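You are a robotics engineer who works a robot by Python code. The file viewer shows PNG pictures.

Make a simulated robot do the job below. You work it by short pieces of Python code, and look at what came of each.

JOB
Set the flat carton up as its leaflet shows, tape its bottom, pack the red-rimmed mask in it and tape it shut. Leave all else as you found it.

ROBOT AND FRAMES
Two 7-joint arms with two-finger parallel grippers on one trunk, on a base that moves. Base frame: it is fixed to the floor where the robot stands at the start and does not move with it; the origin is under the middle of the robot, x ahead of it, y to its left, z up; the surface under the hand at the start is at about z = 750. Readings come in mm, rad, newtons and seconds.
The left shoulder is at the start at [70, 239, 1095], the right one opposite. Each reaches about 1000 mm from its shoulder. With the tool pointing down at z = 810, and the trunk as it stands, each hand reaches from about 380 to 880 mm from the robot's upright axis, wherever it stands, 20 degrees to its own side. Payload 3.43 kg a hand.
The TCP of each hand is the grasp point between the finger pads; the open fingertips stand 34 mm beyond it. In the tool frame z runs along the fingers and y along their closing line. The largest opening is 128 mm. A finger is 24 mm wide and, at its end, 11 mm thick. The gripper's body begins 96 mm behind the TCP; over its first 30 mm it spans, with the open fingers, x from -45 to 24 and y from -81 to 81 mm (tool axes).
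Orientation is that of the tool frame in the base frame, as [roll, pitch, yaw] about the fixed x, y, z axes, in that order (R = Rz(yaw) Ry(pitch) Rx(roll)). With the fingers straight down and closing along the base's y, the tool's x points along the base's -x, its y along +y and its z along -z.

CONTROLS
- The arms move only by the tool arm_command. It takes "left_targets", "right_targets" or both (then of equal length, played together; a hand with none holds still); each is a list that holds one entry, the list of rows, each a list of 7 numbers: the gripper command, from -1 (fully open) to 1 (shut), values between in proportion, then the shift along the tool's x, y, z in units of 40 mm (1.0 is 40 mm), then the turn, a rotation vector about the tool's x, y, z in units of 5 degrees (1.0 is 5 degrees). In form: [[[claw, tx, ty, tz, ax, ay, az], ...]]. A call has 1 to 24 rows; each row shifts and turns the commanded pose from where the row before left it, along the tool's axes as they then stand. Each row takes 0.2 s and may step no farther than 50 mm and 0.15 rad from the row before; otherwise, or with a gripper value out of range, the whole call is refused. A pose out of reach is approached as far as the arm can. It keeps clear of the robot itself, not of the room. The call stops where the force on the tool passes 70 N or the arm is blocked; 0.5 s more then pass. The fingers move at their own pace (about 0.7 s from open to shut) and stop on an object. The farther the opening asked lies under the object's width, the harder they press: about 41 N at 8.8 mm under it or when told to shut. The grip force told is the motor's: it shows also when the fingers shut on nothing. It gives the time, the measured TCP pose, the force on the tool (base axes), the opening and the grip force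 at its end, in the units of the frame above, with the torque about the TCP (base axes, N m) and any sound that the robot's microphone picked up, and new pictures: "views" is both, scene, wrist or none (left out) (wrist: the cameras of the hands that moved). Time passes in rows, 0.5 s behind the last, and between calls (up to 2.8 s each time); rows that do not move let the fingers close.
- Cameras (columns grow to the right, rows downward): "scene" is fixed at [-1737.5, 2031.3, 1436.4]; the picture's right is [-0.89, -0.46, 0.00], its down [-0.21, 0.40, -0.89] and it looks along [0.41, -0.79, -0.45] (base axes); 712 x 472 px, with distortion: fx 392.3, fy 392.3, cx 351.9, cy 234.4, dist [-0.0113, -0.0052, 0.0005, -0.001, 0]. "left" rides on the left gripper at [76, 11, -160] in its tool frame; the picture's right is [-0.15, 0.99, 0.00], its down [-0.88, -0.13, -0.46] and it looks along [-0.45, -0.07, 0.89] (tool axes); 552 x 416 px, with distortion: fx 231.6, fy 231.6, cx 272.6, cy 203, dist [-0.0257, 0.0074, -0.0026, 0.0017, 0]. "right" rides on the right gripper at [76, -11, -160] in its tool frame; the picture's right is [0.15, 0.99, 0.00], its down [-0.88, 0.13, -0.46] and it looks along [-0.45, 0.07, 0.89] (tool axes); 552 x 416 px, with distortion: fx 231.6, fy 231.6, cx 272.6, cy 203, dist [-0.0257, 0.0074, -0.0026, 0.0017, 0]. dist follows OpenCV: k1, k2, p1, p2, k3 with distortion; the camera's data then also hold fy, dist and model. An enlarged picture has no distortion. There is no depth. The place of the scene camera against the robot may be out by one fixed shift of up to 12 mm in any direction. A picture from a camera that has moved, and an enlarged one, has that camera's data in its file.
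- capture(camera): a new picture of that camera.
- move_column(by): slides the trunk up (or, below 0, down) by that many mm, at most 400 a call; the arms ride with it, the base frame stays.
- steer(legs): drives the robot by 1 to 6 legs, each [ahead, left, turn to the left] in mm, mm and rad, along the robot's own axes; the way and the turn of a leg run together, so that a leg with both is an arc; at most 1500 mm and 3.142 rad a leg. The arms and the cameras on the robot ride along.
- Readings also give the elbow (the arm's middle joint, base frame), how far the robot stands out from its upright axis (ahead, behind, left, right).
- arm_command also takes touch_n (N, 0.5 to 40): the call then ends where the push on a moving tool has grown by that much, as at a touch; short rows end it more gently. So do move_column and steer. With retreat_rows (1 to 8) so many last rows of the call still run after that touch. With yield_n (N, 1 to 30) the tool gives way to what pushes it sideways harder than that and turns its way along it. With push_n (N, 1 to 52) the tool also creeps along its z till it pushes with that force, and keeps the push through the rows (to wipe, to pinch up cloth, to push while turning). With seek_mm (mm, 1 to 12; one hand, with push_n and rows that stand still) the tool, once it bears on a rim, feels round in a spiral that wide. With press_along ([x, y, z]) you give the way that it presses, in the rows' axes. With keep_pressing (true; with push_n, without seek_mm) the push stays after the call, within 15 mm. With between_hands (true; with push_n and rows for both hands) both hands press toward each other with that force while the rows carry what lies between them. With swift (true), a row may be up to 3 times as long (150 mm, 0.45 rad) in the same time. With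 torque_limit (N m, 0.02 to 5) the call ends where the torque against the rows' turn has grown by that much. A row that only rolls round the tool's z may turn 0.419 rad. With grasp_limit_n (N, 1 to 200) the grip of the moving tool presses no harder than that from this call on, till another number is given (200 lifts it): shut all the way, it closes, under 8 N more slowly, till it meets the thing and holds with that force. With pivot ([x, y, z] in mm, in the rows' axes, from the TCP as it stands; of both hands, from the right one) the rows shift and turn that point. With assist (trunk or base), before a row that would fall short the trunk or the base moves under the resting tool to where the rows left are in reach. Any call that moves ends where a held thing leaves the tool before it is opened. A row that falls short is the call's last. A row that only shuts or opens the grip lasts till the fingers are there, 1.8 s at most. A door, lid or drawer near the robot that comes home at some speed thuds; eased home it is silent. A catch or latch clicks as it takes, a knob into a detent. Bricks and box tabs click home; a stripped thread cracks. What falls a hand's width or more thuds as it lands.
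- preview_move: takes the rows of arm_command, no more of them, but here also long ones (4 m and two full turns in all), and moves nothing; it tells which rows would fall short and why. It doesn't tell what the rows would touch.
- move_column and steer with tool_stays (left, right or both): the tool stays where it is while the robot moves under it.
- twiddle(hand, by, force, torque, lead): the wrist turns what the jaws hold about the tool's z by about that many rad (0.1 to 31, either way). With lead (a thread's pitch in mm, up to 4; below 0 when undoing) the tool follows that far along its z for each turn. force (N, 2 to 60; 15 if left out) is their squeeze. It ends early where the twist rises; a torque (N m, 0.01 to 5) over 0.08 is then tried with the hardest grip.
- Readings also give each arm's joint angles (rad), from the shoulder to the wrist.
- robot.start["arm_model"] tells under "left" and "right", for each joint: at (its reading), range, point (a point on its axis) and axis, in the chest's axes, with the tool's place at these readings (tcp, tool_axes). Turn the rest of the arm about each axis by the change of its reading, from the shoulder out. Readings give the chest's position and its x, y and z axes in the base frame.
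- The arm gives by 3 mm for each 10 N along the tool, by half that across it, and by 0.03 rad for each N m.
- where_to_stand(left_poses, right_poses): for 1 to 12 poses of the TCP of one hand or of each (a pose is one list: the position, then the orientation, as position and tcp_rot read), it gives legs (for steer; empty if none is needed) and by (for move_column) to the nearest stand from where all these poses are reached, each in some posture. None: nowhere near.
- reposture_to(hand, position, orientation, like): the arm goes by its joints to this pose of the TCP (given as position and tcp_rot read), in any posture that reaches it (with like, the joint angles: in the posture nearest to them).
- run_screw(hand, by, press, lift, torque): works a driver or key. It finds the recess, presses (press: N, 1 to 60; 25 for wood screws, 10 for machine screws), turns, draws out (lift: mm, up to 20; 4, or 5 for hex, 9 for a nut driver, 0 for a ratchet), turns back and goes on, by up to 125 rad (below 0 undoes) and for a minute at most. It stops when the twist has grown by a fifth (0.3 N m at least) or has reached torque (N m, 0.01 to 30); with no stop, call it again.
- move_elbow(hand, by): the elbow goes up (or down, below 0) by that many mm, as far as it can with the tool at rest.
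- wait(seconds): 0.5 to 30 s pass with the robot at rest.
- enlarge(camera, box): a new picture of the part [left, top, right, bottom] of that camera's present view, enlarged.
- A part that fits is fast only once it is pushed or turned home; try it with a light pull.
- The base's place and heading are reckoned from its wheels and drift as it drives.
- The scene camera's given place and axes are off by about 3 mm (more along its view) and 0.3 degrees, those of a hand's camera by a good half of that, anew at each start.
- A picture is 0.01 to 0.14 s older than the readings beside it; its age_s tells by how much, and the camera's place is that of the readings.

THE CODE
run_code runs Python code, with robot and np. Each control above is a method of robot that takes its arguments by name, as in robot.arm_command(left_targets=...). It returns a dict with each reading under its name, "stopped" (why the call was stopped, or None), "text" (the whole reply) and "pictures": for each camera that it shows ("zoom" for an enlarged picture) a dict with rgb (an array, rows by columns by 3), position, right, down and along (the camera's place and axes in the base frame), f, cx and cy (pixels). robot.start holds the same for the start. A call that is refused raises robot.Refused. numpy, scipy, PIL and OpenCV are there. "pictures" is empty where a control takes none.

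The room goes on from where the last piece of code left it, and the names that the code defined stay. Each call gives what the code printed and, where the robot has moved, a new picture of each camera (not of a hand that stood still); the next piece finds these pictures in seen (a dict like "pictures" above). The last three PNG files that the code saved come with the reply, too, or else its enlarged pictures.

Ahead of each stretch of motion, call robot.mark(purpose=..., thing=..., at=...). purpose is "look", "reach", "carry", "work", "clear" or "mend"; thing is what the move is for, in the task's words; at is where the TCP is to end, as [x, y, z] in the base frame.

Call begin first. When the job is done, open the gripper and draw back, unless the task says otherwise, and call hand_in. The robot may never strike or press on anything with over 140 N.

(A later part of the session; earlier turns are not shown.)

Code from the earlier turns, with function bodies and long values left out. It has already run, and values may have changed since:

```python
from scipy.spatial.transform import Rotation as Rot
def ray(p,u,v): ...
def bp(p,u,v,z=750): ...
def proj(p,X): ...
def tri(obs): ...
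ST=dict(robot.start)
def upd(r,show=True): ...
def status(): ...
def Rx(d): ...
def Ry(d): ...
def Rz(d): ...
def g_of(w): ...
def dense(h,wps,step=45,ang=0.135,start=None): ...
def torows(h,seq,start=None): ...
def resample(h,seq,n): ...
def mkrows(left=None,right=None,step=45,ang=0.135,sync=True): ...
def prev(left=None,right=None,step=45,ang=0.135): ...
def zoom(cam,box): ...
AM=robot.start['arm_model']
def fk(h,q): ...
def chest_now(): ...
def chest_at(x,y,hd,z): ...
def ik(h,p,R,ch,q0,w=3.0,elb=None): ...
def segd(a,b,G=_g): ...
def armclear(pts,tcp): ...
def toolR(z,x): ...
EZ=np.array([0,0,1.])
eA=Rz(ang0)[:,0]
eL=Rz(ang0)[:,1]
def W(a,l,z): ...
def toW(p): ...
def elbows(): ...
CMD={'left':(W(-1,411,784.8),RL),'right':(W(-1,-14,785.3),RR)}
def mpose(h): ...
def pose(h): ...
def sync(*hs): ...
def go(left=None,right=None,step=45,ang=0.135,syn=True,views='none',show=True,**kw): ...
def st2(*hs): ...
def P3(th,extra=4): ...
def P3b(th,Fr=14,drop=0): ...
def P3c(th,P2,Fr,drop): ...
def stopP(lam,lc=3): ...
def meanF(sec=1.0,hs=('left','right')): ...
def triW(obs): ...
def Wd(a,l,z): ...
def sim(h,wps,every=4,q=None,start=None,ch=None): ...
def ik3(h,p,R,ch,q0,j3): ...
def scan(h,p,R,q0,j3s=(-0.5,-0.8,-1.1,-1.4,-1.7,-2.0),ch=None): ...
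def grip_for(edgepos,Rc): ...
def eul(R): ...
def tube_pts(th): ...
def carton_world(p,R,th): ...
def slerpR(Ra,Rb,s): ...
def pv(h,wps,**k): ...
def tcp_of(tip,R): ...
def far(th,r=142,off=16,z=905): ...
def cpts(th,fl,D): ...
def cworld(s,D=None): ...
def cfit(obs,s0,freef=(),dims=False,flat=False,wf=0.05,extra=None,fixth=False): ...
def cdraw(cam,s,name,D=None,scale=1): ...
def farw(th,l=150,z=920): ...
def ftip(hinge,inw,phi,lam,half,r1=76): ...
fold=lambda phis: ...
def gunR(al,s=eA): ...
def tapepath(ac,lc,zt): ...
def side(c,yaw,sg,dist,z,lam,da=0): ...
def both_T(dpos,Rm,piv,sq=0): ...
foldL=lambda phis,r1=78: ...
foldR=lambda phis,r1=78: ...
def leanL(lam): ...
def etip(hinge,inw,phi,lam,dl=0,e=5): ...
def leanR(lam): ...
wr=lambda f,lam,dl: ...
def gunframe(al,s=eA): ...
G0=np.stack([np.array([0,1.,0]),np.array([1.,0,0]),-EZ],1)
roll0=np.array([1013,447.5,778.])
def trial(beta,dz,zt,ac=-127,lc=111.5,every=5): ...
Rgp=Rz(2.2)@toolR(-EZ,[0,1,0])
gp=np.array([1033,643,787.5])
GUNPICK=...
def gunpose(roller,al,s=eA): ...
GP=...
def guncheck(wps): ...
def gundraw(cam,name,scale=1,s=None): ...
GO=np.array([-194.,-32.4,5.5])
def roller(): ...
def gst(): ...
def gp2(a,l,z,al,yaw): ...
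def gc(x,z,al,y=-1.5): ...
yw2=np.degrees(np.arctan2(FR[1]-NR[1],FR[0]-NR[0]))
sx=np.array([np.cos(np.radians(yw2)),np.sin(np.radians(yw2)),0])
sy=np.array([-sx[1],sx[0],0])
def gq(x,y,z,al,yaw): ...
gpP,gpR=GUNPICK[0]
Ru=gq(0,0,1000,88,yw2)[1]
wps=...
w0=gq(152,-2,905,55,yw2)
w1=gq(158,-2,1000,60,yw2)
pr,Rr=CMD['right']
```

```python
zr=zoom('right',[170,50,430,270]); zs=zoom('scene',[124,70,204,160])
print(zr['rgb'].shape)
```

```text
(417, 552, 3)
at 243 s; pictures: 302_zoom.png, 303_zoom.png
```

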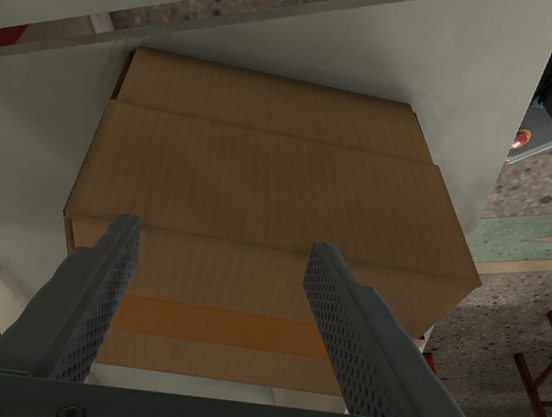

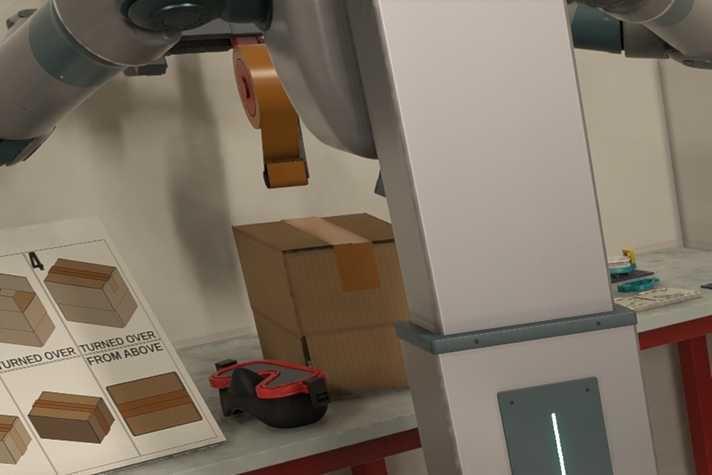

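```python
for k,(u,v),z in [('wuRF',(64,211),949),('wuRN',(481,286),949),('wdRF',(111,99),836),('wdRN',(439,166),836),('tdRF',(138,46),750),('tdRN',(411,103),750)]:
    print(k,toW(bp(zr,u,v,z)))
for k,(u,v),z in [('uLF',(233,226),949),('uLN',(283,251),949),('uRF',(365,213),949)]:
    print(k,toW(bp(zs,u,v,z)))
print(AM['left']['range'],AM['right']['range'])
print(sx,sy)
```

```text
wuRF [ -9.   15.5 949. ]
wuRN [-248.5   29.3  949. ]
wdRF [ -8.8  17.8 836. ]
wdRN [-250.4   29.7  836. ]
tdRF [-11.7  21.  750. ]
tdRN [-246.4   30.2  750. ]
uLF [-33.9 205.1 949. ]
uLN [-271.8  215.3  949. ]
uRF [-47.4  34.7 949. ]
[[-1.15192, 2.96706], [-0.40143, 2.56563], [-2.56563, 2.56563], [0.03491, 2.51327], [-2.86234, 2.86234], [-2.00713, 2.00713], [-3.00197, 3.00197]] [[-1.15192, 2.96706], [-0.40143, 2.56563], [-2.56563, 2.56563], [0.03491, 2.51327], [-2.86234, 2.86234], [-2.00713, 2.00713], [-3.00197, 3.00197]]
[ 1.  -0.1  0. ] [0.1 1.  0. ]
at 243 s; pictures: none, as the robot has not moved
```

```python
print(G0.round(3),roll0,GO,GP.shape,gp,Rgp.round(3))
print(chest_now())
```

```text
[[ 0.  1. -0.]
 [ 1.  0. -0.]
 [ 0.  0. -1.]] [1013.   447.5  778. ] [-194.   -32.4    5.5] (27, 3) [1033.   643.   787.5] [[-0.  1.  0.]
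 [ 1.  0.  0.]
 [ 0.  0. -1.]]
(array([ 319.3,  286.5, 1307.6]), array([[ 0.9,  0.4,  0. ],
       [-0.4,  0.9, -0. ],
       [-0. ,  0. ,  1. ]]))
at 243 s; pictures: none, as the robot has not moved
```

```python
def Ry(d): return Rot.from_euler('y',d,degrees=True).as_matrix()
def gunT(roller,al,s,beta,d=11,dx=0):
    R0=gunR(al,s);p0=np.array(roller)-R0@GO;R=R0@Ry(-beta);H=p0+R0@np.array([dx,0,7.5])
    return H-R[:,2]*d,R
def best(h,p,R,q0,ch,j3s=np.arange(-0.3,-2.3,-0.2)):
    out=[]
    for j3 in j3s:
        q,e,pts=ik3(h,p,R,ch,q0,j3)
        if e<2: out.append((min(armclear(pts,p)),q,pts))
    return out
def place_eval(ac,lc,yaw,beta,dz,zt=863,verbose=True):
    s=Rz(yaw)@eA;c=W(ac,lc,0);ch=(chest_now()[0]+[0,0,dz],chest_now()[1]);res=[]
    for x,z,al,q0 in [(-133,zt-55,88,[0.3,0.8,-0.8,2.1,2.3,-0.7,1.5]),(-133,zt+8,85,[0.3,0.8,-0.8,2.1,2.3,-0.7,1.5]),(0,zt+8,78,[0.8,0.7,-0.9,1.6,2.3,-1.0,1.8]),(120,zt+8,45,[1.0,0.3,-0.8,0.8,2.4,-1.3,2.2]),(131,zt-57,42.5,[1.0,0.3,-0.8,0.8,2.4,-1.3,2.2]),(133,zt-57,55,[1.0,0.3,-0.8,0.8,2.4,-1.3,2.2])]:
        p,R=gunT(c+s*x+EZ*z,al,s,beta)
        o=best('left',p,R,q0,ch)
        if not o: res.append('none');continue
        b=max(o,key=lambda t:t[0]); sw=np.linalg.norm(b[2][5]-b[2][1])
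        res.append('%d(j3 %.1f j4 %.2f j5 %.1f j6 %.1f)'%(b[0],b[1][2],b[1][3],b[1][4],b[1][5]))
    print(ac,lc,yaw,beta,dz,' '.join(res))
import time;t0=time.time()
for a in [(-123,112,-3.5,0,0),(-123,112,-3.5,20,0),(-185,95,0,0,0),(-185,95,0,20,0),(-185,95,0,20,-60),(-185,90,10,20,0),(-185,90,10,20,-60),(-185,90,10,0,0)]: place_eval(*a)
print(time.time()-t0)
```

```text
-123 112 -3.5 0 0 40(j3 -0.3 j4 2.15 j5 1.8 j6 -1.1) 65(j3 -1.3 j4 2.26 j5 2.7 j6 -0.4) 90(j3 -1.3 j4 1.82 j5 2.8 j6 -0.6) 126(j3 -1.3 j4 0.64 j5 2.9 j6 -1.3) none 99(j3 -1.3 j4 0.59 j5 2.9 j6 -1.3)
-123 112 -3.5 20 0 91(j3 -1.9 j4 2.32 j5 2.0 j6 -0.1) 145(j3 -1.9 j4 2.38 j5 2.1 j6 -0.2) 187(j3 -1.7 j4 1.88 j5 2.6 j6 -0.6) none none 176(j3 -0.3 j4 0.17 j5 1.5 j6 -1.7)
-185 95 0 0 0 107(j3 -0.3 j4 2.31 j5 1.7 j6 -1.1) 130(j3 -0.3 j4 2.44 j5 1.6 j6 -1.1) 62(j3 -1.3 j4 2.05 j5 2.7 j6 -0.4) 101(j3 -1.3 j4 1.16 j5 2.9 j6 -0.9) 50(j3 -1.1 j4 0.86 j5 2.7 j6 -1.1) 73(j3 -1.3 j4 1.13 j5 2.9 j6 -0.9)
-185 95 0 20 0 152(j3 -0.3 j4 2.49 j5 1.3 j6 -1.4) none 163(j3 -1.9 j4 2.12 j5 2.7 j6 -0.3) 172(j3 -1.5 j4 0.95 j5 2.7 j6 -1.2) 135(j3 -1.5 j4 0.53 j5 2.8 j6 -1.4) 148(j3 -1.5 j4 1.04 j5 2.7 j6 -1.1)
-185 95 0 20 -60 none none 160(j3 -1.9 j4 2.17 j5 2.7 j6 -0.3) 146(j3 -1.5 j4 1.06 j5 2.8 j6 -1.2) 111(j3 -1.5 j4 0.77 j5 2.8 j6 -1.3) 123(j3 -1.5 j4 1.16 j5 2.7 j6 -1.1)
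-185 90 10 20 0 none none 157(j3 -2.1 j4 2.24 j5 1.9 j6 0.1) 169(j3 -1.5 j4 1.20 j5 2.8 j6 -1.0) 132(j3 -1.5 j4 0.93 j5 2.8 j6 -1.1) 143(j3 -1.5 j4 1.27 j5 2.7 j6 -0.8)
-185 90 10 20 -60 none none 156(j3 -2.1 j4 2.30 j5 2.2 j6 0.1) 144(j3 -1.5 j4 1.29 j5 2.8 j6 -0.9) 108(j3 -1.5 j4 1.07 j5 2.8 j6 -1.0) 121(j3 -1.5 j4 1.37 j5 2.7 j6 -0.8)
-185 90 10 0 0 155(j3 -0.3 j4 2.37 j5 1.4 j6 -1.0) 176(j3 -0.3 j4 2.51 j5 1.3 j6 -1.1) 60(j3 -0.3 j4 2.17 j5 1.6 j6 -1.0) 62(j3 -1.1 j4 1.37 j5 2.7 j6 -0.7) 35(j3 -1.1 j4 1.12 j5 2.7 j6 -0.9) 34(j3 -1.1 j4 1.34 j5 2.7 j6 -0.7)
20.871576070785522
at 243 s; pictures: none, as the robot has not moved
```

```python
Ru=gq(0,0,1000,88,yw2)[1]
wpsA=[(W(-40,200,1260),slerpR(Rgp,Ru,0.92)),(W(-130,400,1240),slerpR(Rgp,Ru,0.58))]
wpsB=[(W(-105,570,1100),slerpR(Rgp,Ru,0.22)),(gp+[0,0,130],Rgp),(gp+[0,0,20],Rgp)]
q=sim('left',wpsA+wpsB,every=2)
pv('left',wpsA+wpsB)
```

```text
0 [  76.2  121.3 1199.4] [1.06, 0.42, -0.79, 1.16, 2.38, -1.2, 2.24] 0.0 0.0 elbW [-203.6  489.1 1133.6] wr [ 100.2  356.  1199.6] (127, 127, 380)
2 [  18.1  160.6 1229.7] [1.01, 0.54, -0.72, 1.39, 2.37, -1.22, 2.11] 0.0 0.0 elbW [-230.   537.3 1127.5] wr [  57.1  393.3 1233.4] (117, 117, 357)
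4 [ -40.  200. 1260.] [0.97, 0.64, -0.63, 1.58, 2.38, -1.27, 1.98] 0.0 0.0 elbW [-256.2  577.9 1128.5] wr [  12.4  429.8 1271. ] (115, 115, 339)
6 [ -62.5  250.  1255. ] [0.99, 0.67, -0.6, 1.51, 2.43, -1.53, 1.79] 0.0 0.0 elbW [-257.3  588.1 1140.6] wr [  24.4  467.5 1283.6] (127, 127, 324)
8 [ -85.  300. 1250.] [1.02, 0.7, -0.58, 1.45, 2.45, -1.76, 1.62] 0.0 0.0 elbW [-258.   598.3 1155. ] wr [  30.4  499.4 1301.2] (141, 141, 292)
10 [-107.5  350.  1245. ] [1.05, 0.73, -0.56, 1.43, 2.43, -1.98, 1.46] 0.0 0.0 elbW [-260.8  609.4 1168.7] wr [  28.7  526.4 1322.6] (155, 155, 264)
12 [-130.  400. 1240.] [1.27, 0.91, -0.96, 1.43, 2.53, -2.01, 1.07] 0.0 0.0 elbW [-284.8  659.9 1243.3] wr [  18.1  550.  1346.1] (227, 227, 244)
14 [-123.8  442.5 1205. ] [1.56, 0.97, -1.45, 1.38, 2.48, -2.01, 0.58] 0.0 0.0 elbW [-291.7  672.5 1309.2] wr [  26.5  562.5 1341.8] (292, 293, 220)
16 [-117.5  485.  1170. ] [1.63, 0.99, -1.6, 1.37, 2.3, -2.01, 0.24] 0.0 0.0 elbW [-298.   677.3 1324.9] wr [  24.   574.8 1336.2] (307, 308, 202)
18 [-111.3  527.5 1135. ] [1.62, 1.03, -1.59, 1.4, 2.09, -1.98, -0.03] 0.0 0.0 elbW [-311.9  688.3 1320.1] wr [  11.2  588.8 1327.2] (303, 303, 191)
20 [-105.  570. 1100.] [1.6, 1.09, -1.6, 1.46, 1.9, -1.88, -0.29] 0.0 0.0 elbW [-334.4  704.  1314.1] wr [ -10.6  606.4 1313.2] (297, 297, 188)
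22 [-101.   618.7 1027. ] [1.5, 1.18, -1.62, 1.51, 1.71, -1.67, -0.55] 0.0 0.0 elbW [-365.5  722.2 1294.7] wr [ -41.1  635.7 1254.6] (280, 270, 187)
24 [-97.  667.4 954. ] [1.39, 1.25, -1.66, 1.52, 1.57, -1.39, -0.8] 0.0 0.0 elbW [-396.4  736.1 1277.1] wr [ -76.3  671.3 1189.1] (267, 231, 209)
26 [-95.  691.7 880.8] [1.27, 1.24, -1.7, 1.45, 1.52, -1.15, -0.93] 0.0 0.0 elbW [-400.3  735.5 1255.6] wr [ -95.   691.7 1116.9] (248, 185, 214)
28 [-95.  691.7 807.5] [1.15, 1.16, -1.72, 1.33, 1.53, -1.01, -0.96] 0.0 0.0 elbW [-379.7  720.3 1223.8] wr [ -95.   691.7 1043.5] (213, 142, 214)
every row is in reach
at 243 s; pictures: scene
```

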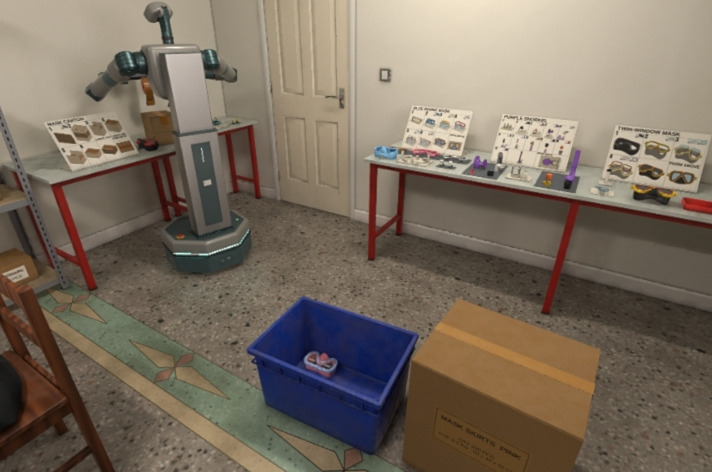

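```python
wpsA=[(W(-85,200,1265),slerpR(Rgp,Ru,0.92)),(W(-170,395,1240),slerpR(Rgp,Ru,0.58))]
robot.mark(purpose="carry",thing="tape gun (back to its place)",at=[float(x) for x in gp])
r=go(left=wpsA+wpsB[:2]+[(gp+[0,0,25],Rgp,None,4)],views='both'); gst()
```

```text
t 250.8
l W [-95.3 694.5 813.5] err [-0.3  2.8  1. ] aerr 0.4 Fw [ 0.6 -0.1 -3.7] Tw [0.26, 0.22, 0.0] w 21.6 gf 40.8
   q [1.175, 1.178, -1.73, 1.361, 1.515, -1.028, -0.939] elbW [-386.4  726.3 1229.9] leaf (218, 147, 212)
roller [-50.  503.2 806.7] alpha 179.0
at 251 s; pictures: scene, left
```

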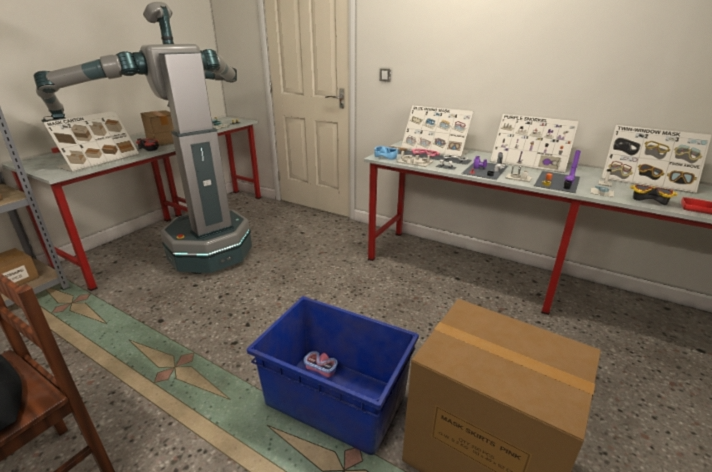

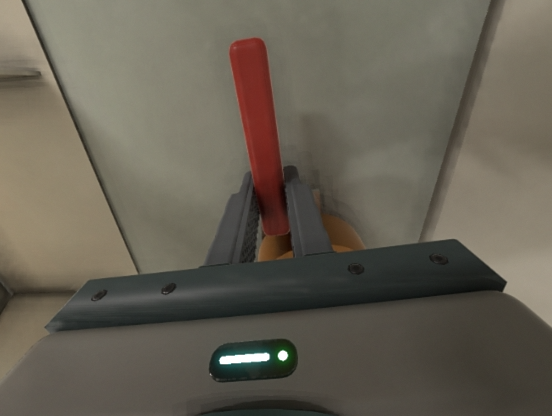

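```python
sync('left')
r=go(left=[(gpP+[0,0,-3],Rgp,None,5)],touch_n=4.0); gst()
meanF(0.5,('left',)) if False else None
```

```text
t 252.8
l W [-96.6 691.5 786.4] err [0. 0. 0.] aerr 0.0 Fw [-0.6  1.1 -3. ] Tw [0.25, 0.17, 0.02] w 21.6 gf 41.3
   q [1.122, 1.15, -1.721, 1.318, 1.525, -0.977, -0.958] elbW [-380.8  721.5 1216.2] leaf (203, 131, 210)
stopped in row 5 (left hand): the force on the tool changed by as much as was asked; the commanded pose now lies on the row's line, as far along as the tool got
roller [-51.6 500.  781.9] alpha -179.3
at 253 s; pictures: scene, left
```

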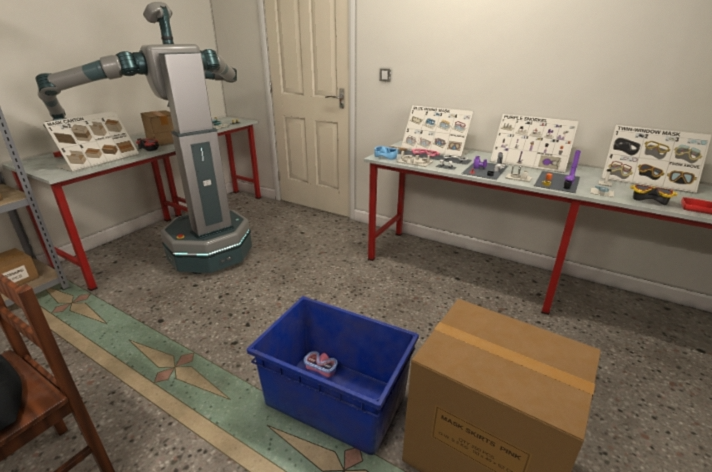

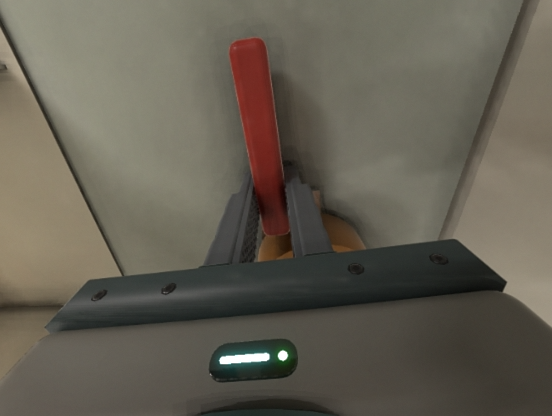

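```python
def flipT(c,yaw,th,sg,gam,d,cam=1):
    Y=Rz(yaw);ax=Y@eL;up=Rot.from_rotvec(ax*np.radians(th)).as_matrix()@EZ;out=sg*ax;g=np.radians(gam)
    z=-out*np.cos(g)-up*np.sin(g);t=up*np.cos(g)-out*np.sin(g);R=toolR(z,-t*cam)
    tip=W(*c)+out*(87-d)+np.sign(gam)*12*(up-t)
    return tcp_of(tip,R),R
def sm(x): x=np.clip(x,0,1);return x*x*(3-2*x)
def flip_plan(c0,c1,y0,y1,dirn,n=46,zmax=1095,g0=68):
    out=[]
    for u in np.linspace(0,1,n+1)[1:]:
        s=sm((u-0.1)/0.8)
        up_=sm(u/0.34);dn=sm((1-u)/0.38)
        z=(c0[2]+(zmax-c0[2])*up_) if u<0.5 else (c1[2]+(zmax-c1[2])*dn)
        c=np.array([c0[0]+(c1[0]-c0[0])*s,c0[1]+(c1[1]-c0[1])*s,z])
        th=dirn*180*(0.5*sm((u-0.14)/0.70)+0.5*np.clip((u-0.14)/0.70,0,1))
        gam=g0*(1-sm((u-0.04)/0.42)) if u<0.5 else -g0*sm((u-0.54)/0.40)
        out.append((c,y0+(y1-y0)*s,th,gam))
    return out
c0=np.array([-123,112,885.]);c1=np.array([-160,100,814.+12])
def simflip(dirn,camL,camR,qL,qR,every=4):
    pl=flip_plan(c0,c1,-3.5,-1,dirn)
    for h,sg,cam,q in(('left',1,camL,qL),('right',-1,camR,qR)):
        p,R=flipT(c0,-3.5,0,sg,68,4,cam);q,e,ea,pts=ik(h,p,R,chest_now(),q,w=1);print(h,dirn,cam,'start',np.round(q,2).tolist(),round(e,1))
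        for i,(c,y,th,gam) in enumerate(pl):
            p,R=flipT(c,y,th,sg,gam,4,cam);q,e,ea,pts=ik(h,p,R,chest_now(),q,w=1)
            if i%every==3 or e>2 or i==len(pl)-1: print(i,'th %d gam %d'%(th,gam),toW(p),np.round(q,2).tolist(),round(e,1),'elb',toW(pts[3]).round(),armclear(pts,p) if h=='left' else '')
qL0=[1.0,0.7,-1.2,1.7,1.6,-1.1,-0.6];qR0=ST['right_joint angles']
simflip(1,1,1,qL0,qR0)
```

```text
left 1 1 start [1.04, 0.74, -1.32, 1.95, 1.35, -1.26, -0.48] 0.0
3 th 0 gam 65 [-116.4  219.8  957.2] [1.07, 0.77, -1.28, 1.98, 1.41, -1.27, -0.48] 0.0 elb [-269.  616. 1157.] (143, 143, 183)
7 th 4 gam 51 [-114.4  224.8 1024.7] [1.06, 0.84, -1.14, 1.95, 1.72, -1.21, -0.62] 0.0 elb [-288.  641. 1169.] (153, 153, 191)
11 th 22 gam 31 [-112.7  228.4 1084.1] [0.97, 0.86, -0.99, 1.8, 2.16, -1.21, -0.69] 0.0 elb [-305.  649. 1151.] (134, 134, 202)
15 th 45 gam 11 [-120.2  227.6 1100.1] [0.79, 0.89, -0.91, 1.78, 2.47, -1.06, -0.57] 0.0 elb [-343.  660. 1117.] (106, 103, 176)
19 th 72 gam 0 [-131.4  224.5 1095.1] [0.68, 0.95, -0.94, 1.88, 2.65, -0.84, -0.3] 0.0 elb [-377.  678. 1110.] (111, 88, 134)
23 th 100 gam 0 [-138.6  222.4 1095. ] [0.75, 1.0, -1.06, 1.91, 2.75, -0.77, 0.09] 0.0 elb [-375.  688. 1131.] (127, 100, 125)
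27 th 127 gam -5 [-147.8  221.6 1096.9] [0.85, 1.08, -1.22, 2.02, 2.8, -0.6, 0.51] 0.0 elb [-380.  706. 1164.] (157, 118, 117)
31 th 151 gam -22 [-157.8  221.1 1079.7] [1.41, 1.14, -1.84, 2.21, 2.54, -0.25, 1.25] 0.0 elb [-356.  718. 1265.] (250, 150, 130)
35 th 170 gam -44 [-159.9  216.4 1016.4] [1.98, 0.76, -2.57, 2.22, 2.0, -0.04, 2.28] 0.1 elb [-255.  621. 1411.] (369, 171, 140)
39 th 180 gam -62 [-157.9  209.4  935.9] [1.88, 0.53, -2.54, 2.1, 1.48, -0.26, 3.0] 0.0 elb [-196.  540. 1397.] (356, 169, 151)
43 th 180 gam -68 [-158.1  206.8  874.8] [1.5, 0.66, -2.12, 2.02, 1.29, -0.69, 3.0] 0.0 elb [-211.  582. 1265.] (254, 136, 146)
45 th 180 gam -68 [-158.1  206.8  865. ] [1.48, 0.66, -2.13, 2.01, 1.27, -0.68, 3.0] 0.0 elb [-211.  580. 1258.] (248, 129, 143)
right 1 1 start [1.07, 0.7, -1.37, 1.99, 1.28, -1.24, -0.3] 0.0
3 th 0 gam 65 [-129.6    4.2  957.2] [1.1, 0.73, -1.33, 2.03, 1.34, -1.24, -0.3] 0.0 elb [-278. -399. 1158.] 
7 th 4 gam 51 [-128.    -1.7 1024.7] [1.08, 0.82, -1.19, 2.02, 1.63, -1.14, -0.45] 0.0 elb [-304. -431. 1170.] 
11 th 22 gam 31 [-126.1   -7.8 1084.1] [0.96, 0.86, -1.01, 1.88, 2.1, -1.09, -0.58] 0.0 elb [-331. -444. 1149.] 
15 th 45 gam 11 [-132.3   -9.6 1100.1] [0.76, 0.89, -0.91, 1.87, 2.42, -0.94, -0.51] 0.0 elb [-373. -453. 1111.] 
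19 th 72 gam 0 [-141.8   -9.6 1095.1] [0.66, 0.94, -0.93, 1.94, 2.59, -0.74, -0.26] 0.0 elb [-405. -467. 1102.] 
23 th 100 gam 0 [-147.4  -11.4 1095. ] [0.73, 0.99, -1.05, 1.96, 2.71, -0.7, 0.11] 0.0 elb [-403. -477. 1123.] 
27 th 127 gam -5 [-155.   -14.2 1096.9] [0.84, 1.07, -1.21, 2.05, 2.78, -0.55, 0.54] 0.0 elb [-406. -495. 1159.] 
31 th 151 gam -22 [-163.7  -16.8 1079.7] [1.44, 1.12, -1.87, 2.22, 2.55, -0.21, 1.25] 0.0 elb [-377. -508. 1268.] 
35 th 170 gam -44 [-164.5  -14.8 1016.4] [1.98, 0.74, -2.57, 2.21, 2.01, -0.04, 2.27] 0.1 elb [-275. -415. 1411.] 
39 th 180 gam -62 [-161.8   -9.3  935.9] [1.89, 0.51, -2.56, 2.09, 1.51, -0.24, 2.98] 0.0 elb [-213. -333. 1402.] 
43 th 180 gam -68 [-161.9   -6.8  874.8] [1.53, 0.64, -2.16, 2.02, 1.3, -0.66, 3.0] 0.0 elb [-227. -375. 1273.] 
45 th 180 gam -68 [-161.9   -6.8  865. ] [1.51, 0.64, -2.17, 2.0, 1.28, -0.65, 3.0] 0.0 elb [-227. -373. 1266.]
at 253 s; pictures: none, as the robot has not moved
```

```python
def flip_plan(c0,c1,y0,y1,dirn,n=48,zmax=1110,g0=68,bulge=60):
    out=[]
    for u in np.linspace(0,1,n+1)[1:]:
        s=sm((u-0.1)/0.8)
        up_=sm(u/0.30);dn=sm((1-u)/0.33)
        z=(c0[2]+(zmax-c0[2])*up_) if u<0.5 else (c1[2]+(zmax-c1[2])*dn)
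        b=bulge*min(sm((u-0.06)/0.3),sm((0.93-u)/0.25))
        c=np.array([c0[0]+(c1[0]-c0[0])*s+b,c0[1]+(c1[1]-c0[1])*s,z])
        v=(u-0.17)/0.62
        th=dirn*180*(0.4*sm(v)+0.6*np.clip(v,0,1))
        gam=g0*(1-sm((u-0.04)/0.36)) if u<0.5 else -g0*sm((u-0.60)/0.34)
        out.append((c,y0+(y1-y0)*s,th,gam))
    return out
simflip(1,1,1,qL0,qR0)
qa=list(qL0);qa[6]=2.6;qb=list(qR0);qb[6]=2.7
simflip(-1,-1,-1,qa,qb)
```

```text
left 1 1 start [1.04, 0.74, -1.32, 1.95, 1.35, -1.26, -0.48] 0.0
3 th 0 gam 65 [-115.4  219.9  965.3] [1.08, 0.77, -1.27, 1.99, 1.43, -1.27, -0.48] 0.0 elb [-268.  617. 1161.] (146, 146, 185)
7 th 0 gam 48 [ -99.5  226.  1045.8] [1.06, 0.86, -1.1, 1.96, 1.72, -1.16, -0.67] 0.0 elb [-293.  648. 1173.] (156, 156, 202)
11 th 17 gam 25 [ -73.2  229.3 1108.5] [0.97, 0.83, -0.93, 1.71, 2.2, -1.19, -0.8] 0.0 elb [-298.  640. 1148.] (131, 131, 234)
15 th 40 gam 6 [ -63.4  227.3 1112.8] [0.8, 0.81, -0.86, 1.64, 2.49, -1.08, -0.67] 0.0 elb [-323.  636. 1105.] (91, 90, 215)
19 th 68 gam 0 [ -70.4  224.7 1110. ] [0.78, 0.86, -0.92, 1.7, 2.62, -0.93, -0.32] 0.0 elb [-339.  651. 1108.] (96, 91, 191)
23 th 96 gam 0 [ -76.9  222.9 1110. ] [0.84, 0.91, -1.05, 1.73, 2.72, -0.88, 0.1] 0.0 elb [-337.  662. 1129.] (115, 109, 185)
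27 th 125 gam 0 [ -83.4  221.1 1110. ] [0.92, 0.94, -1.18, 1.76, 2.83, -0.83, 0.51] 0.0 elb [-334.  671. 1150.] (134, 125, 178)
31 th 151 gam -6 [ -91.3  220.7 1113.6] [1.07, 1.02, -1.36, 1.87, 2.83, -0.66, 0.98] 0.0 elb [-336.  690. 1193.] (177, 160, 176)
35 th 172 gam -28 [-107.9  219.8 1085.2] [1.56, 1.01, -1.89, 2.01, 2.5, -0.48, 1.73] 0.0 elb [-309.  689. 1295.] (279, 212, 186)
39 th 180 gam -52 [-137.2  213.6 1001.6] [1.94, 0.69, -2.47, 2.08, 2.19, -0.28, 2.26] 0.0 elb [-233.  596. 1408.] (365, 200, 167)
43 th 180 gam -67 [-157.6  207.3  909.8] [1.61, 0.67, -2.17, 2.07, 1.36, -0.66, 3.0] 0.0 elb [-210.  584. 1302.] (286, 162, 155)
47 th 180 gam -68 [-158.1  206.8  865. ] [1.48, 0.66, -2.13, 2.01, 1.27, -0.68, 3.0] 0.0 elb [-211.  580. 1258.] (248, 129, 143)
right 1 1 start [1.07, 0.7, -1.37, 1.99, 1.28, -1.24, -0.3] 0.0
3 th 0 gam 65 [-128.6    4.1  965.3] [1.11, 0.73, -1.32, 2.03, 1.36, -1.24, -0.3] 0.0 elb [-278. -400. 1162.] 
7 th 0 gam 48 [-113.3   -2.5 1045.8] [1.08, 0.84, -1.16, 2.03, 1.62, -1.09, -0.49] 0.0 elb [-308. -437. 1174.] 
11 th 17 gam 25 [ -86.8   -8.  1108.5] [0.96, 0.83, -0.95, 1.81, 2.13, -1.06, -0.69] 0.0 elb [-324. -436. 1144.] 
15 th 40 gam 6 [ -75.7   -8.5 1112.8] [0.77, 0.81, -0.85, 1.73, 2.43, -0.95, -0.61] 0.0 elb [-352. -429. 1097.] 
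19 th 68 gam 0 [ -81.2   -9.  1110. ] [0.75, 0.85, -0.91, 1.78, 2.57, -0.82, -0.28] 0.0 elb [-367. -442. 1099.] 
23 th 96 gam 0 [ -86.1  -10.9 1110. ] [0.82, 0.9, -1.04, 1.79, 2.69, -0.79, 0.13] 0.0 elb [-363. -453. 1122.] 
27 th 125 gam 0 [ -91.   -12.8 1110. ] [0.9, 0.93, -1.17, 1.8, 2.8, -0.76, 0.53] 0.0 elb [-359. -462. 1144.] 
31 th 151 gam -6 [ -97.5  -15.6 1113.6] [1.07, 1.01, -1.37, 1.89, 2.82, -0.63, 1.0] 0.0 elb [-359. -481. 1190.] 
35 th 172 gam -28 [-113.   -17.5 1085.2] [1.58, 1.0, -1.91, 2.01, 2.5, -0.47, 1.73] 0.0 elb [-330. -480. 1298.] 
39 th 180 gam -52 [-141.4  -13.1 1001.6] [1.95, 0.67, -2.48, 2.07, 2.23, -0.28, 2.23] 0.0 elb [-252. -389. 1410.] 
43 th 180 gam -67 [-161.4   -7.3  909.8] [1.64, 0.64, -2.22, 2.07, 1.37, -0.61, 3.0] 0.0 elb [-226. -375. 1313.] 
47 th 180 gam -68 [-161.9   -6.8  865. ] [1.51, 0.64, -2.17, 2.0, 1.28, -0.65, 3.0] 0.0 elb [-227. -373. 1266.] 
left -1 -1 start [1.05, 0.74, -1.32, 1.95, 1.35, -1.26, 2.66] 0.0
3 th 0 gam 65 [-115.4  219.9  965.3] [1.08, 0.77, -1.28, 1.99, 1.43, -1.27, 2.66] 0.0 elb [-268.  617. 1162.] (147, 147, 185)
7 th 0 gam 48 [ -99.5  226.  1045.8] [1.06, 0.86, -1.11, 1.96, 1.72, -1.16, 2.47] 0.0 elb [-293.  648. 1174.] (157, 157, 201)
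11 th -17 gam 25 [ -82.6  229.8 1108.5] [0.84, 0.93, -0.86, 1.95, 1.98, -0.9, 1.98] 0.0 elb [-342.  672. 1140.] (127, 127, 207)
15 th -40 gam 6 [ -68.2  227.6 1112.8] [0.6, 0.76, -0.58, 1.77, 2.25, -1.01, 1.24] 0.0 elb [-359.  627. 1058.] (71, 57, 193)
19 th -68 gam 0 [ -70.4  224.7 1110. ] [0.54, 0.66, -0.46, 1.7, 2.25, -1.15, 0.74] 0.0 elb [-359.  593. 1024.] (63, 29, 191)
23 th -96 gam 0 [ -76.9  222.9 1110. ] [0.49, 0.6, -0.36, 1.73, 2.17, -1.2, 0.3] 0.0 elb [-367.  576. 1005.] (65, 20, 185)
27 th -125 gam 0 [ -83.4  221.1 1110. ] [0.45, 0.55, -0.28, 1.76, 2.09, -1.25, -0.14] 0.0 elb [-374.  559.  988.] (67, 13, 178)
31 th -151 gam -6 [ -87.3  220.6 1113.6] [0.5, 0.53, -0.26, 1.77, 2.01, -1.35, -0.51] 0.0 elb [-358.  553.  995.] (58, 20, 194)
35 th -172 gam -28 [-103.1  219.7 1085.2] [0.6, 0.6, -0.37, 1.9, 1.76, -1.46, -0.66] 0.0 elb [-337.  576. 1027.] (50, 41, 199)
39 th -180 gam -52 [-137.2  213.6 1001.6] [0.62, 0.63, -0.58, 2.08, 1.38, -1.56, -0.56] 0.0 elb [-336.  581. 1032.] (50, 48, 167)
43 th -180 gam -67 [-157.6  207.3  909.8] [0.59, 0.58, -0.78, 2.07, 1.1, -1.63, -0.5] 0.0 elb [-339.  559. 1013.] (49, 41, 155)
47 th -180 gam -68 [-158.1  206.8  865. ] [0.54, 0.58, -0.82, 2.01, 1.03, -1.57, -0.56] 0.0 elb [-354.  556.  999.] (56, 30, 143)
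right -1 -1 start [1.07, 0.7, -1.37, 1.99, 1.28, -1.23, 2.84] 0.0
3 th 0 gam 65 [-128.6    4.1  965.3] [1.11, 0.73, -1.33, 2.03, 1.36, -1.24, 2.84] 0.0 elb [-278. -400. 1162.] 
7 th 0 gam 48 [-113.3   -2.5 1045.8] [1.09, 0.84, -1.16, 2.03, 1.62, -1.09, 2.66] 0.0 elb [-308. -437. 1175.] 
11 th -17 gam 25 [ -96.2   -7.5 1108.5] [0.88, 0.93, -0.94, 2.05, 1.84, -0.77, 2.16] 0.0 elb [-362. -465. 1145.] 
15 th -40 gam 6 [ -80.5   -8.3 1112.8] [0.59, 0.77, -0.62, 1.86, 2.17, -0.87, 1.31] 0.0 elb [-386. -420. 1054.] 
19 th -68 gam 0 [ -81.2   -9.  1110. ] [0.52, 0.66, -0.48, 1.78, 2.2, -1.04, 0.78] 0.0 elb [-386. -385. 1019.] 
23 th -96 gam 0 [ -86.1  -10.9 1110. ] [0.48, 0.6, -0.39, 1.79, 2.13, -1.12, 0.32] 0.0 elb [-392. -368. 1001.] 
27 th -125 gam 0 [ -91.   -12.8 1110. ] [0.45, 0.55, -0.3, 1.8, 2.07, -1.19, -0.13] 0.0 elb [-396. -350.  986.] 
31 th -151 gam -6 [ -93.5  -15.7 1113.6] [0.5, 0.54, -0.29, 1.79, 2.0, -1.32, -0.5] 0.0 elb [-377. -347.  995.] 
35 th -172 gam -28 [-108.2  -17.6 1085.2] [0.61, 0.61, -0.4, 1.9, 1.76, -1.43, -0.66] 0.0 elb [-355. -371. 1030.] 
39 th -180 gam -52 [-141.4  -13.1 1001.6] [0.63, 0.64, -0.61, 2.07, 1.39, -1.54, -0.56] 0.0 elb [-353. -376. 1036.] 
43 th -180 gam -67 [-161.4   -7.3  909.8] [0.61, 0.59, -0.81, 2.07, 1.11, -1.62, -0.5] 0.0 elb [-355. -355. 1017.] 
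47 th -180 gam -68 [-161.9   -6.8  865. ] [0.56, 0.58, -0.84, 2.0, 1.04, -1.55, -0.56] 0.0 elb [-369. -351. 1003.]
at 253 s; pictures: none, as the robot has not moved
```

```python
p0,R0=mpose('left'); GUNDOWN=(p0.copy(),R0.copy())
gO=g_of(80)
pL=flipT(c0,-3.5,0,1,68,-16); pR=flipT(c0,-3.5,0,-1,68,-16)
wl=[(p0+[0,0,110],R0,g_of(50)),(W(-100,480,1020),slerpR(R0,pL[1],0.45),gO),(pL[0]+Wd(0,45,70),pL[1],gO),(pL[0],pL[1],gO,3)]
q=sim('left',wl,every=2)
```

```text
0 [-96.6 691.5 823.1] [1.17, 1.19, -1.71, 1.37, 1.52, -1.04, -0.94] 0.0 0.0 elbW [-386.8  728.7 1229.5] wr [ -96.9  692.6 1059.1] (219, 150, 212)
2 [-96.6 691.5 896.4] [1.29, 1.26, -1.67, 1.49, 1.52, -1.19, -0.91] 0.0 0.0 elbW [-406.6  742.3 1258.9] wr [ -96.9  692.6 1132.4] (252, 192, 212)
4 [-97.7 621.  937.6] [1.35, 1.27, -1.64, 1.67, 1.53, -1.26, -0.82] 0.0 0.0 elbW [-405.6  743.  1269.4] wr [ -99.8  635.5 1173.2] (262, 213, 191)
6 [-98.9 550.5 978.8] [1.4, 1.24, -1.61, 1.81, 1.56, -1.31, -0.73] 0.0 0.0 elbW [-392.9  738.2 1277.3] wr [-101.7  578.5 1213.1] (267, 235, 170)
8 [-100.  480. 1020.] [1.45, 1.18, -1.57, 1.91, 1.62, -1.35, -0.64] 0.0 0.0 elbW [-369.2  727.1 1285. ] wr [-102.8  521.4 1252.3] (271, 258, 147)
10 [-106.1  401.5 1009.6] [1.42, 1.09, -1.57, 1.98, 1.62, -1.27, -0.6] 0.0 0.0 elbW [-337.1  707.5 1273.1] wr [-107.   462.1 1237.7] (257, 246, 124)
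12 [-112.2  322.9  999.2] [1.38, 0.98, -1.56, 2.01, 1.6, -1.19, -0.56] 0.0 0.0 elbW [-300.4  679.  1257.1] wr [-109.4  402.2 1221.5] (241, 231, 136)
14 [-115.3  268.6  970.7] [1.33, 0.88, -1.58, 2.0, 1.54, -1.12, -0.53] 0.0 0.0 elbW [-272.7  649.8 1234.5] wr [-109.8  356.9 1189.5] (220, 202, 157)
16 [-115.3  238.6  924. ] [1.26, 0.8, -1.61, 1.95, 1.44, -1.06, -0.48] 0.0 0.0 elbW [-256.7  624.7 1206.6] wr [-109.8  326.9 1142.9] (194, 164, 165)
at 253 s; pictures: none, as the robot has not moved
```

```python
robot.mark(purpose="clear",thing="tape gun",at=[float(x) for x in p0+[0,0,110]])
r=go(left=[(p0,R0,g_of(50),1)],show=False)
sync('left','right')
p0,R0=mpose('left')
wl=[(p0+[0,0,110],R0,g_of(50)),(W(-100,480,1020),slerpR(R0,pL[1],0.45),gO),(pL[0]+Wd(0,45,70),pL[1],gO),(pL[0],pL[1],gO,3)]
robot.mark(purpose="reach",thing="carton (long walls, to turn it over)",at=[float(x) for x in pL[0]])
n=len(dense('left',wl))
pr,Rr=CMD['right']
wr=[(pr,Rr,gO,n-6),(pR[0]+Wd(-5,-8,40),slerpR(Rr,pR[1],0.6),gO,3),(pR[0],pR[1],gO,3)]
r=go(left=wl,right=wr,views='both')
PL1=r['pictures']['left'];PR1=r['pictures']['right']
```

```text
t 258.6
l W [-116.1  238.1  921.5] err [-0.9 -0.5 -2.5] aerr 0.2 Fw [-0.2  0.2 -0.1] Tw [-0.02, 0.03, 0.01] w 80.0 gf 0.2
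   q [1.267, 0.803, -1.621, 1.97, 1.435, -1.058, -0.473] elbW [-258.2  624.3 1205. ] leaf (195, 163, 164)
r W [-131.1  -14.4  925.1] err [-0.4  0.2  1.1] aerr 0.2 Fw [0.1 0.4 0.2] Tw [0.01, 0.05, 0.01] w 80.1 gf 0.0
   q [1.07, 0.75, -1.365, 2.021, 1.295, -1.229, -0.325] elbW [-288.4 -405.8 1151.2] leaf (702, 529, 427)
at 259 s; pictures: scene, right, left
```

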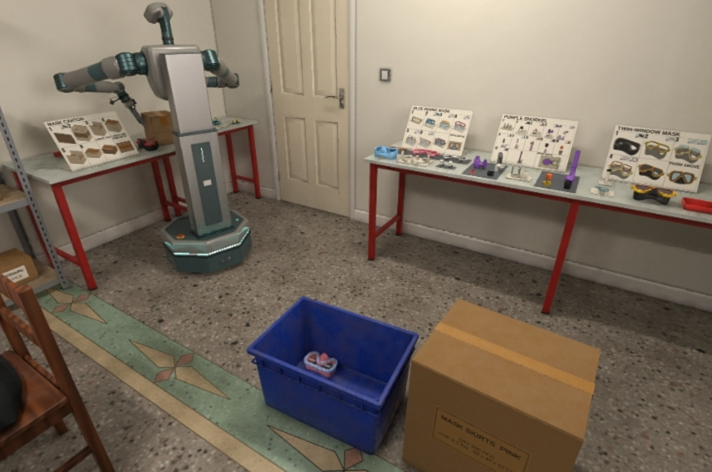

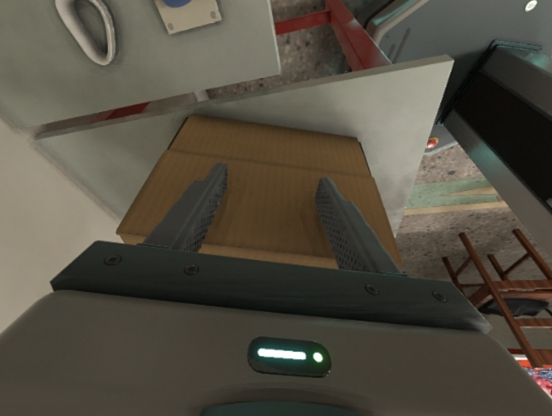

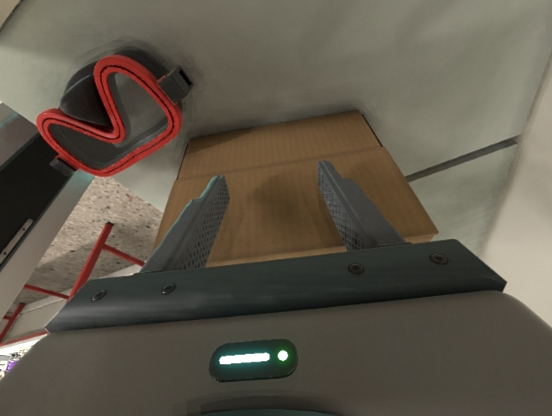

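```python
zm1=zoom('left',[20,30,220,190]); zl=zoom('left',[150,90,460,270]); zs1=zoom('scene',[128,128,168,160])
```

```text
at 259 s; pictures: 314_zoom.png, 315_zoom.png, 316_zoom.png
```

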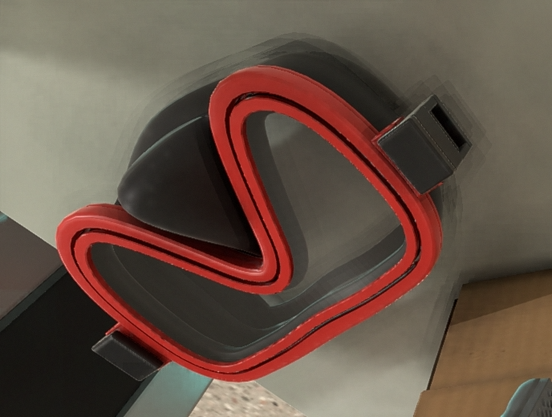

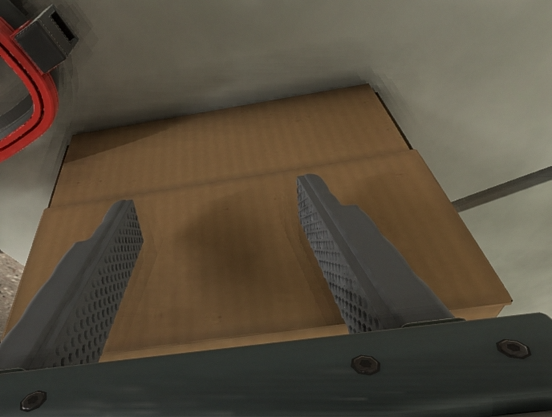

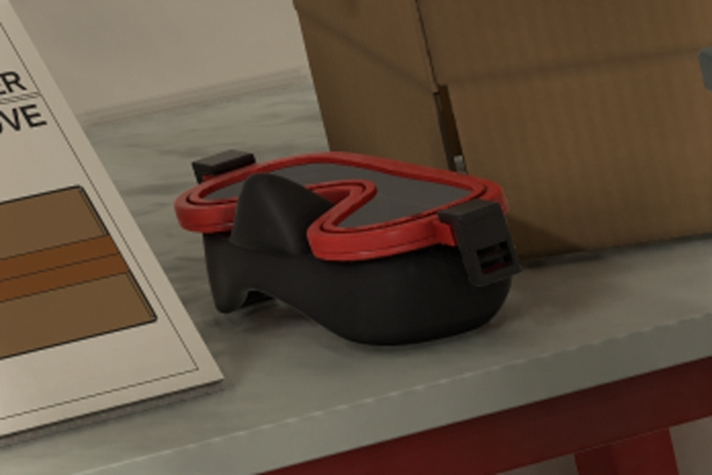

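```python
for k,(u,v),z in [('wdLN',(43,209),836),('wdLF',(417,150),836),('tdLN',(72,135),750),('tdLF',(366,84),750),('wuLF',(512,303),949)]:
    print(k,toW(bp(zl,u,v,z)))
# mask: triangulate nose notch and lobes
print(triW([(zm1,268,262),(zs1,365,186)]))
print(triW([(zm1,72,228),(zs1,322,238)]), triW([(zm1,245,82),(zs1,186,205)]))
rim=[(57,238),(70,215),(100,203),(210,100),(232,75),(265,66),(300,76),(345,108),(380,140),(425,195),(441,232),(435,262),(400,300),(340,330),(290,358),(245,381),(205,376),(165,360),(120,325),(80,285),(262,262),(277,293)]
for u,v in rim: print((u,v),toW(bp(zm1,u,v,805)))
for u,v in [(436,94),(472,146),(92,348),(139,381)]: print('buckle',toW(bp(zm1,u,v,795)))
```

```text
wdLN [-240.4  203.2  836. ]
wdLF [  4.8 191.7 836. ]
tdLN [-236.  203.  750.]
tdLF [ -1.6 192.5 750. ]
wuLF [  4.8 190.1 949. ]
(array([-286.2,  261.4,  803.7]), [1.2, 1.2])
(array([-350.7,  296.5,  800.1]), [3.9, 3.9]) (array([-247.4,  325.6,  799.8]), [1.7, 1.7])
(57, 238) [-357.3  291.8  805. ]
(70, 215) [-343.5  298.7  805. ]
(100, 203) [-328.3  300.2  805. ]
(210, 100) [-260.3  322.6  805. ]
(232, 75) [-247.5  327.6  805. ]
(265, 66) [-234.9  327.6  805. ]
(300, 76) [-225.7  322.5  805. ]
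(345, 108) [-217.   310.3  805. ]
(380, 140) [-211.1  297.8  805. ]
(425, 195) [-205.6  275.1  805. ]
(441, 232) [-207.2  259.2  805. ]
(435, 262) [-216.4  246.9  805. ]
(400, 300) [-241.2  232.8  805. ]
(340, 330) [-277.2  224.2  805. ]
(290, 358) [-310.6  214.9  805. ]
(245, 381) [-341.8  207.1  805. ]
(205, 376) [-358.   214.8  805. ]
(165, 360) [-368.1  228.2  805. ]
(120, 325) [-370.5  250.4  805. ]
(80, 285) [-368.4  271.8  805. ]
(262, 262) [-287.   263.8  805. ]
(277, 293) [-291.4  248.9  805. ]
buckle [-187.2  305.   795. ]
buckle [-182.6  285.   795. ]
buckle [-406.4  237.1  795. ]
buckle [-403.2  213.6  795. ]
at 259 s; pictures: none, as the robot has not moved
```

```python
for a in [(-148,98,3,15,0),(-148,98,3,20,0),(-148,98,3,20,-40),(-148,98,3,20,50)]: place_eval(*a)
```

```text
-148 98 3 15 0 125(j3 -0.3 j4 2.40 j5 1.3 j6 -1.3) 149(j3 -2.1 j4 2.49 j5 2.4 j6 0.2) 145(j3 -1.7 j4 2.03 j5 2.7 j6 -0.3) 165(j3 -1.5 j4 0.84 j5 2.8 j6 -1.2) none 140(j3 -1.5 j4 0.91 j5 2.8 j6 -1.1)
-148 98 3 20 0 137(j3 -0.3 j4 2.44 j5 1.3 j6 -1.4) 137(j3 -0.3 j4 2.51 j5 1.3 j6 -1.4) 172(j3 -1.9 j4 2.04 j5 2.8 j6 -0.3) 174(j3 -1.5 j4 0.75 j5 2.8 j6 -1.3) none 150(j3 -1.5 j4 0.87 j5 2.7 j6 -1.2)
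-148 98 3 20 -40 131(j3 -0.3 j4 2.51 j5 1.3 j6 -1.4) none 170(j3 -1.9 j4 2.07 j5 2.7 j6 -0.3) 156(j3 -1.5 j4 0.84 j5 2.8 j6 -1.3) 127(j3 -1.5 j4 0.32 j5 2.8 j6 -1.5) 134(j3 -1.5 j4 0.96 j5 2.7 j6 -1.1)
-148 98 3 20 50 138(j3 -0.3 j4 2.33 j5 1.3 j6 -1.3) 168(j3 -2.1 j4 2.43 j5 2.7 j6 0.2) 174(j3 -1.9 j4 1.97 j5 2.9 j6 -0.3) 193(j3 -1.5 j4 0.58 j5 2.8 j6 -1.4) none 167(j3 -1.5 j4 0.70 j5 2.7 j6 -1.2)
at 259 s; pictures: none, as the robot has not moved
```

```python
sync('left','right')
c0=np.array([-123.5,110.2,885.]);y0=-2.9
aL=flipT(c0,y0,0,1,68,4);aR=flipT(c0,y0,0,-1,68,4)
robot.mark(purpose="reach",thing="carton (squeeze its long walls)",at=[float(x) for x in aL[0]])
r=go(left=[flipT(c0,y0,0,1,68,-3)+(gO,2),aL+(gO,3)],right=[flipT(c0,y0,0,-1,68,-3)+(gO,2),aR+(gO,3)])
```

```text
t 260.1
l W [-119.2  221.3  924.2] err [-1.1  4.3  0.2] aerr 0.8 Fw [ 0.5 11.   1.4] Tw [0.24, -0.02, -0.12] w 80.0 gf 0.0
   q [1.272, 0.766, -1.62, 1.977, 1.412, -1.077, -0.412] elbW [-248.   616.7 1204.7] leaf (195, 165, 175)
r W [-128.5   -2.9  922.1] err [ 0.4 -6.4 -1.9] aerr 0.6 Fw [ -0.9 -12.    1.1] Tw [-0.31, 0.0, 0.19] w 80.1 gf 0.0
   q [1.073, 0.714, -1.37, 1.998, 1.293, -1.243, -0.311] elbW [-280.4 -393.7 1146.3] leaf (701, 517, 417)
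at 260 s; pictures: scene, right, left
```

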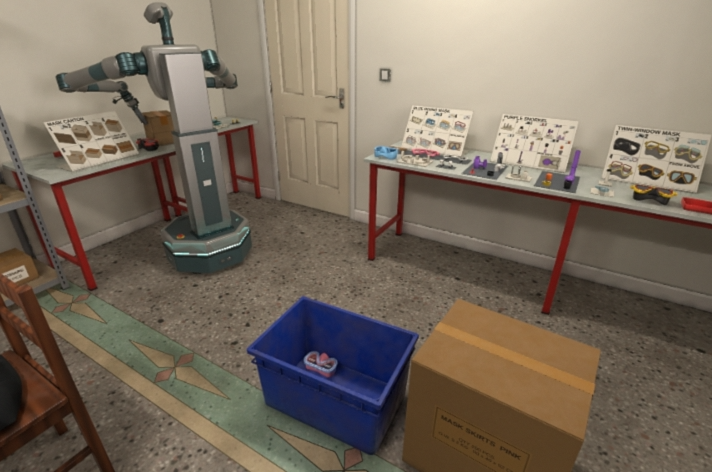

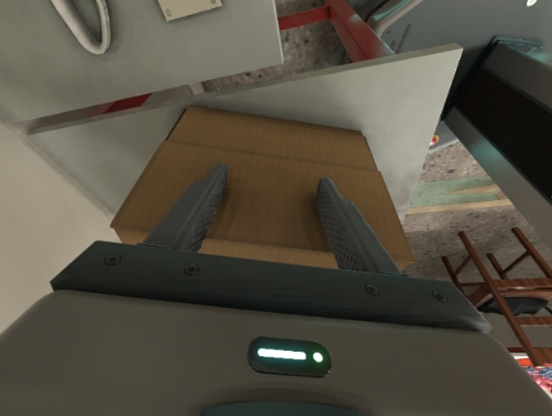

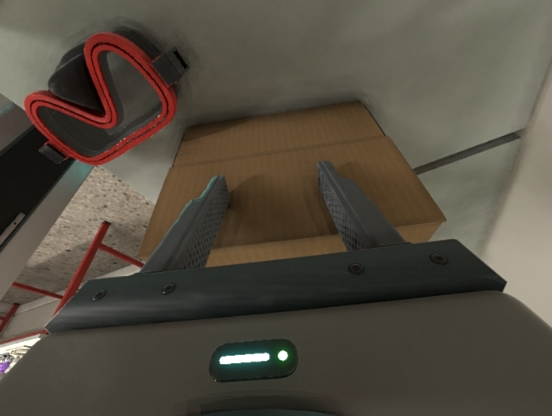

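```python
c1=np.array([-150,97,814.+14]);y1=3
PLAN=flip_plan(c0,c1,y0,y1,1,n=54,zmax=1140,bulge=60)
def seg(i0,i1,d,pl=None):
    pl=pl or PLAN
    return [flipT(c,y,th,1,gam,d)+(gO,) for c,y,th,gam in pl[i0:i1]],[flipT(c,y,th,-1,gam,d)+(gO,) for c,y,th,gam in pl[i0:i1]]
L,R=seg(0,54,4.5)
print(len(dense('left',L)),len(dense('right',R)))
r=prev(left=L[2::3],right=R[2::3])
for i in (11,17,23,29,35,41,47,53): print(i,PLAN[i])
```

```text
54 54
every row is in reach
11 (array([ -91.5,  109.4, 1097.5]), np.float64(-2.5289421510631), np.float64(10.5431551744644), np.float64(33.37040235886957))
17 (array([ -70.3,  107.5, 1140. ]), np.float64(-1.6870515046296297), np.float64(40.80948384858961), np.float64(6.132195295432597))
23 (array([ -74.,  105., 1140.]), np.float64(-0.5606315372085047), np.float64(77.6400619791129), np.float64(0.0))
29 (array([ -79.5,  102.2, 1140. ]), np.float64(0.6606315372085052), np.float64(116.06197331118727), np.float64(-0.0))
35 (array([ -84.6,   99.7, 1140. ]), np.float64(1.78705150462963), np.float64(151.1023015899656), np.float64(-6.817890554914773))
41 (array([-108.7,   97.8, 1061.9]), np.float64(2.6289421510630997), np.float64(177.78813056060096), np.float64(-36.331705279545815))
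47 (array([-145.7,   97. ,  910.3]), np.float64(2.9966172625171477), np.float64(180.0), np.float64(-63.851984754201844))
53 (array([-150.,   97.,  828.]), np.float64(3.0000000000000004), np.float64(180.0), np.float64(-68.0))
at 260 s; pictures: scene
```

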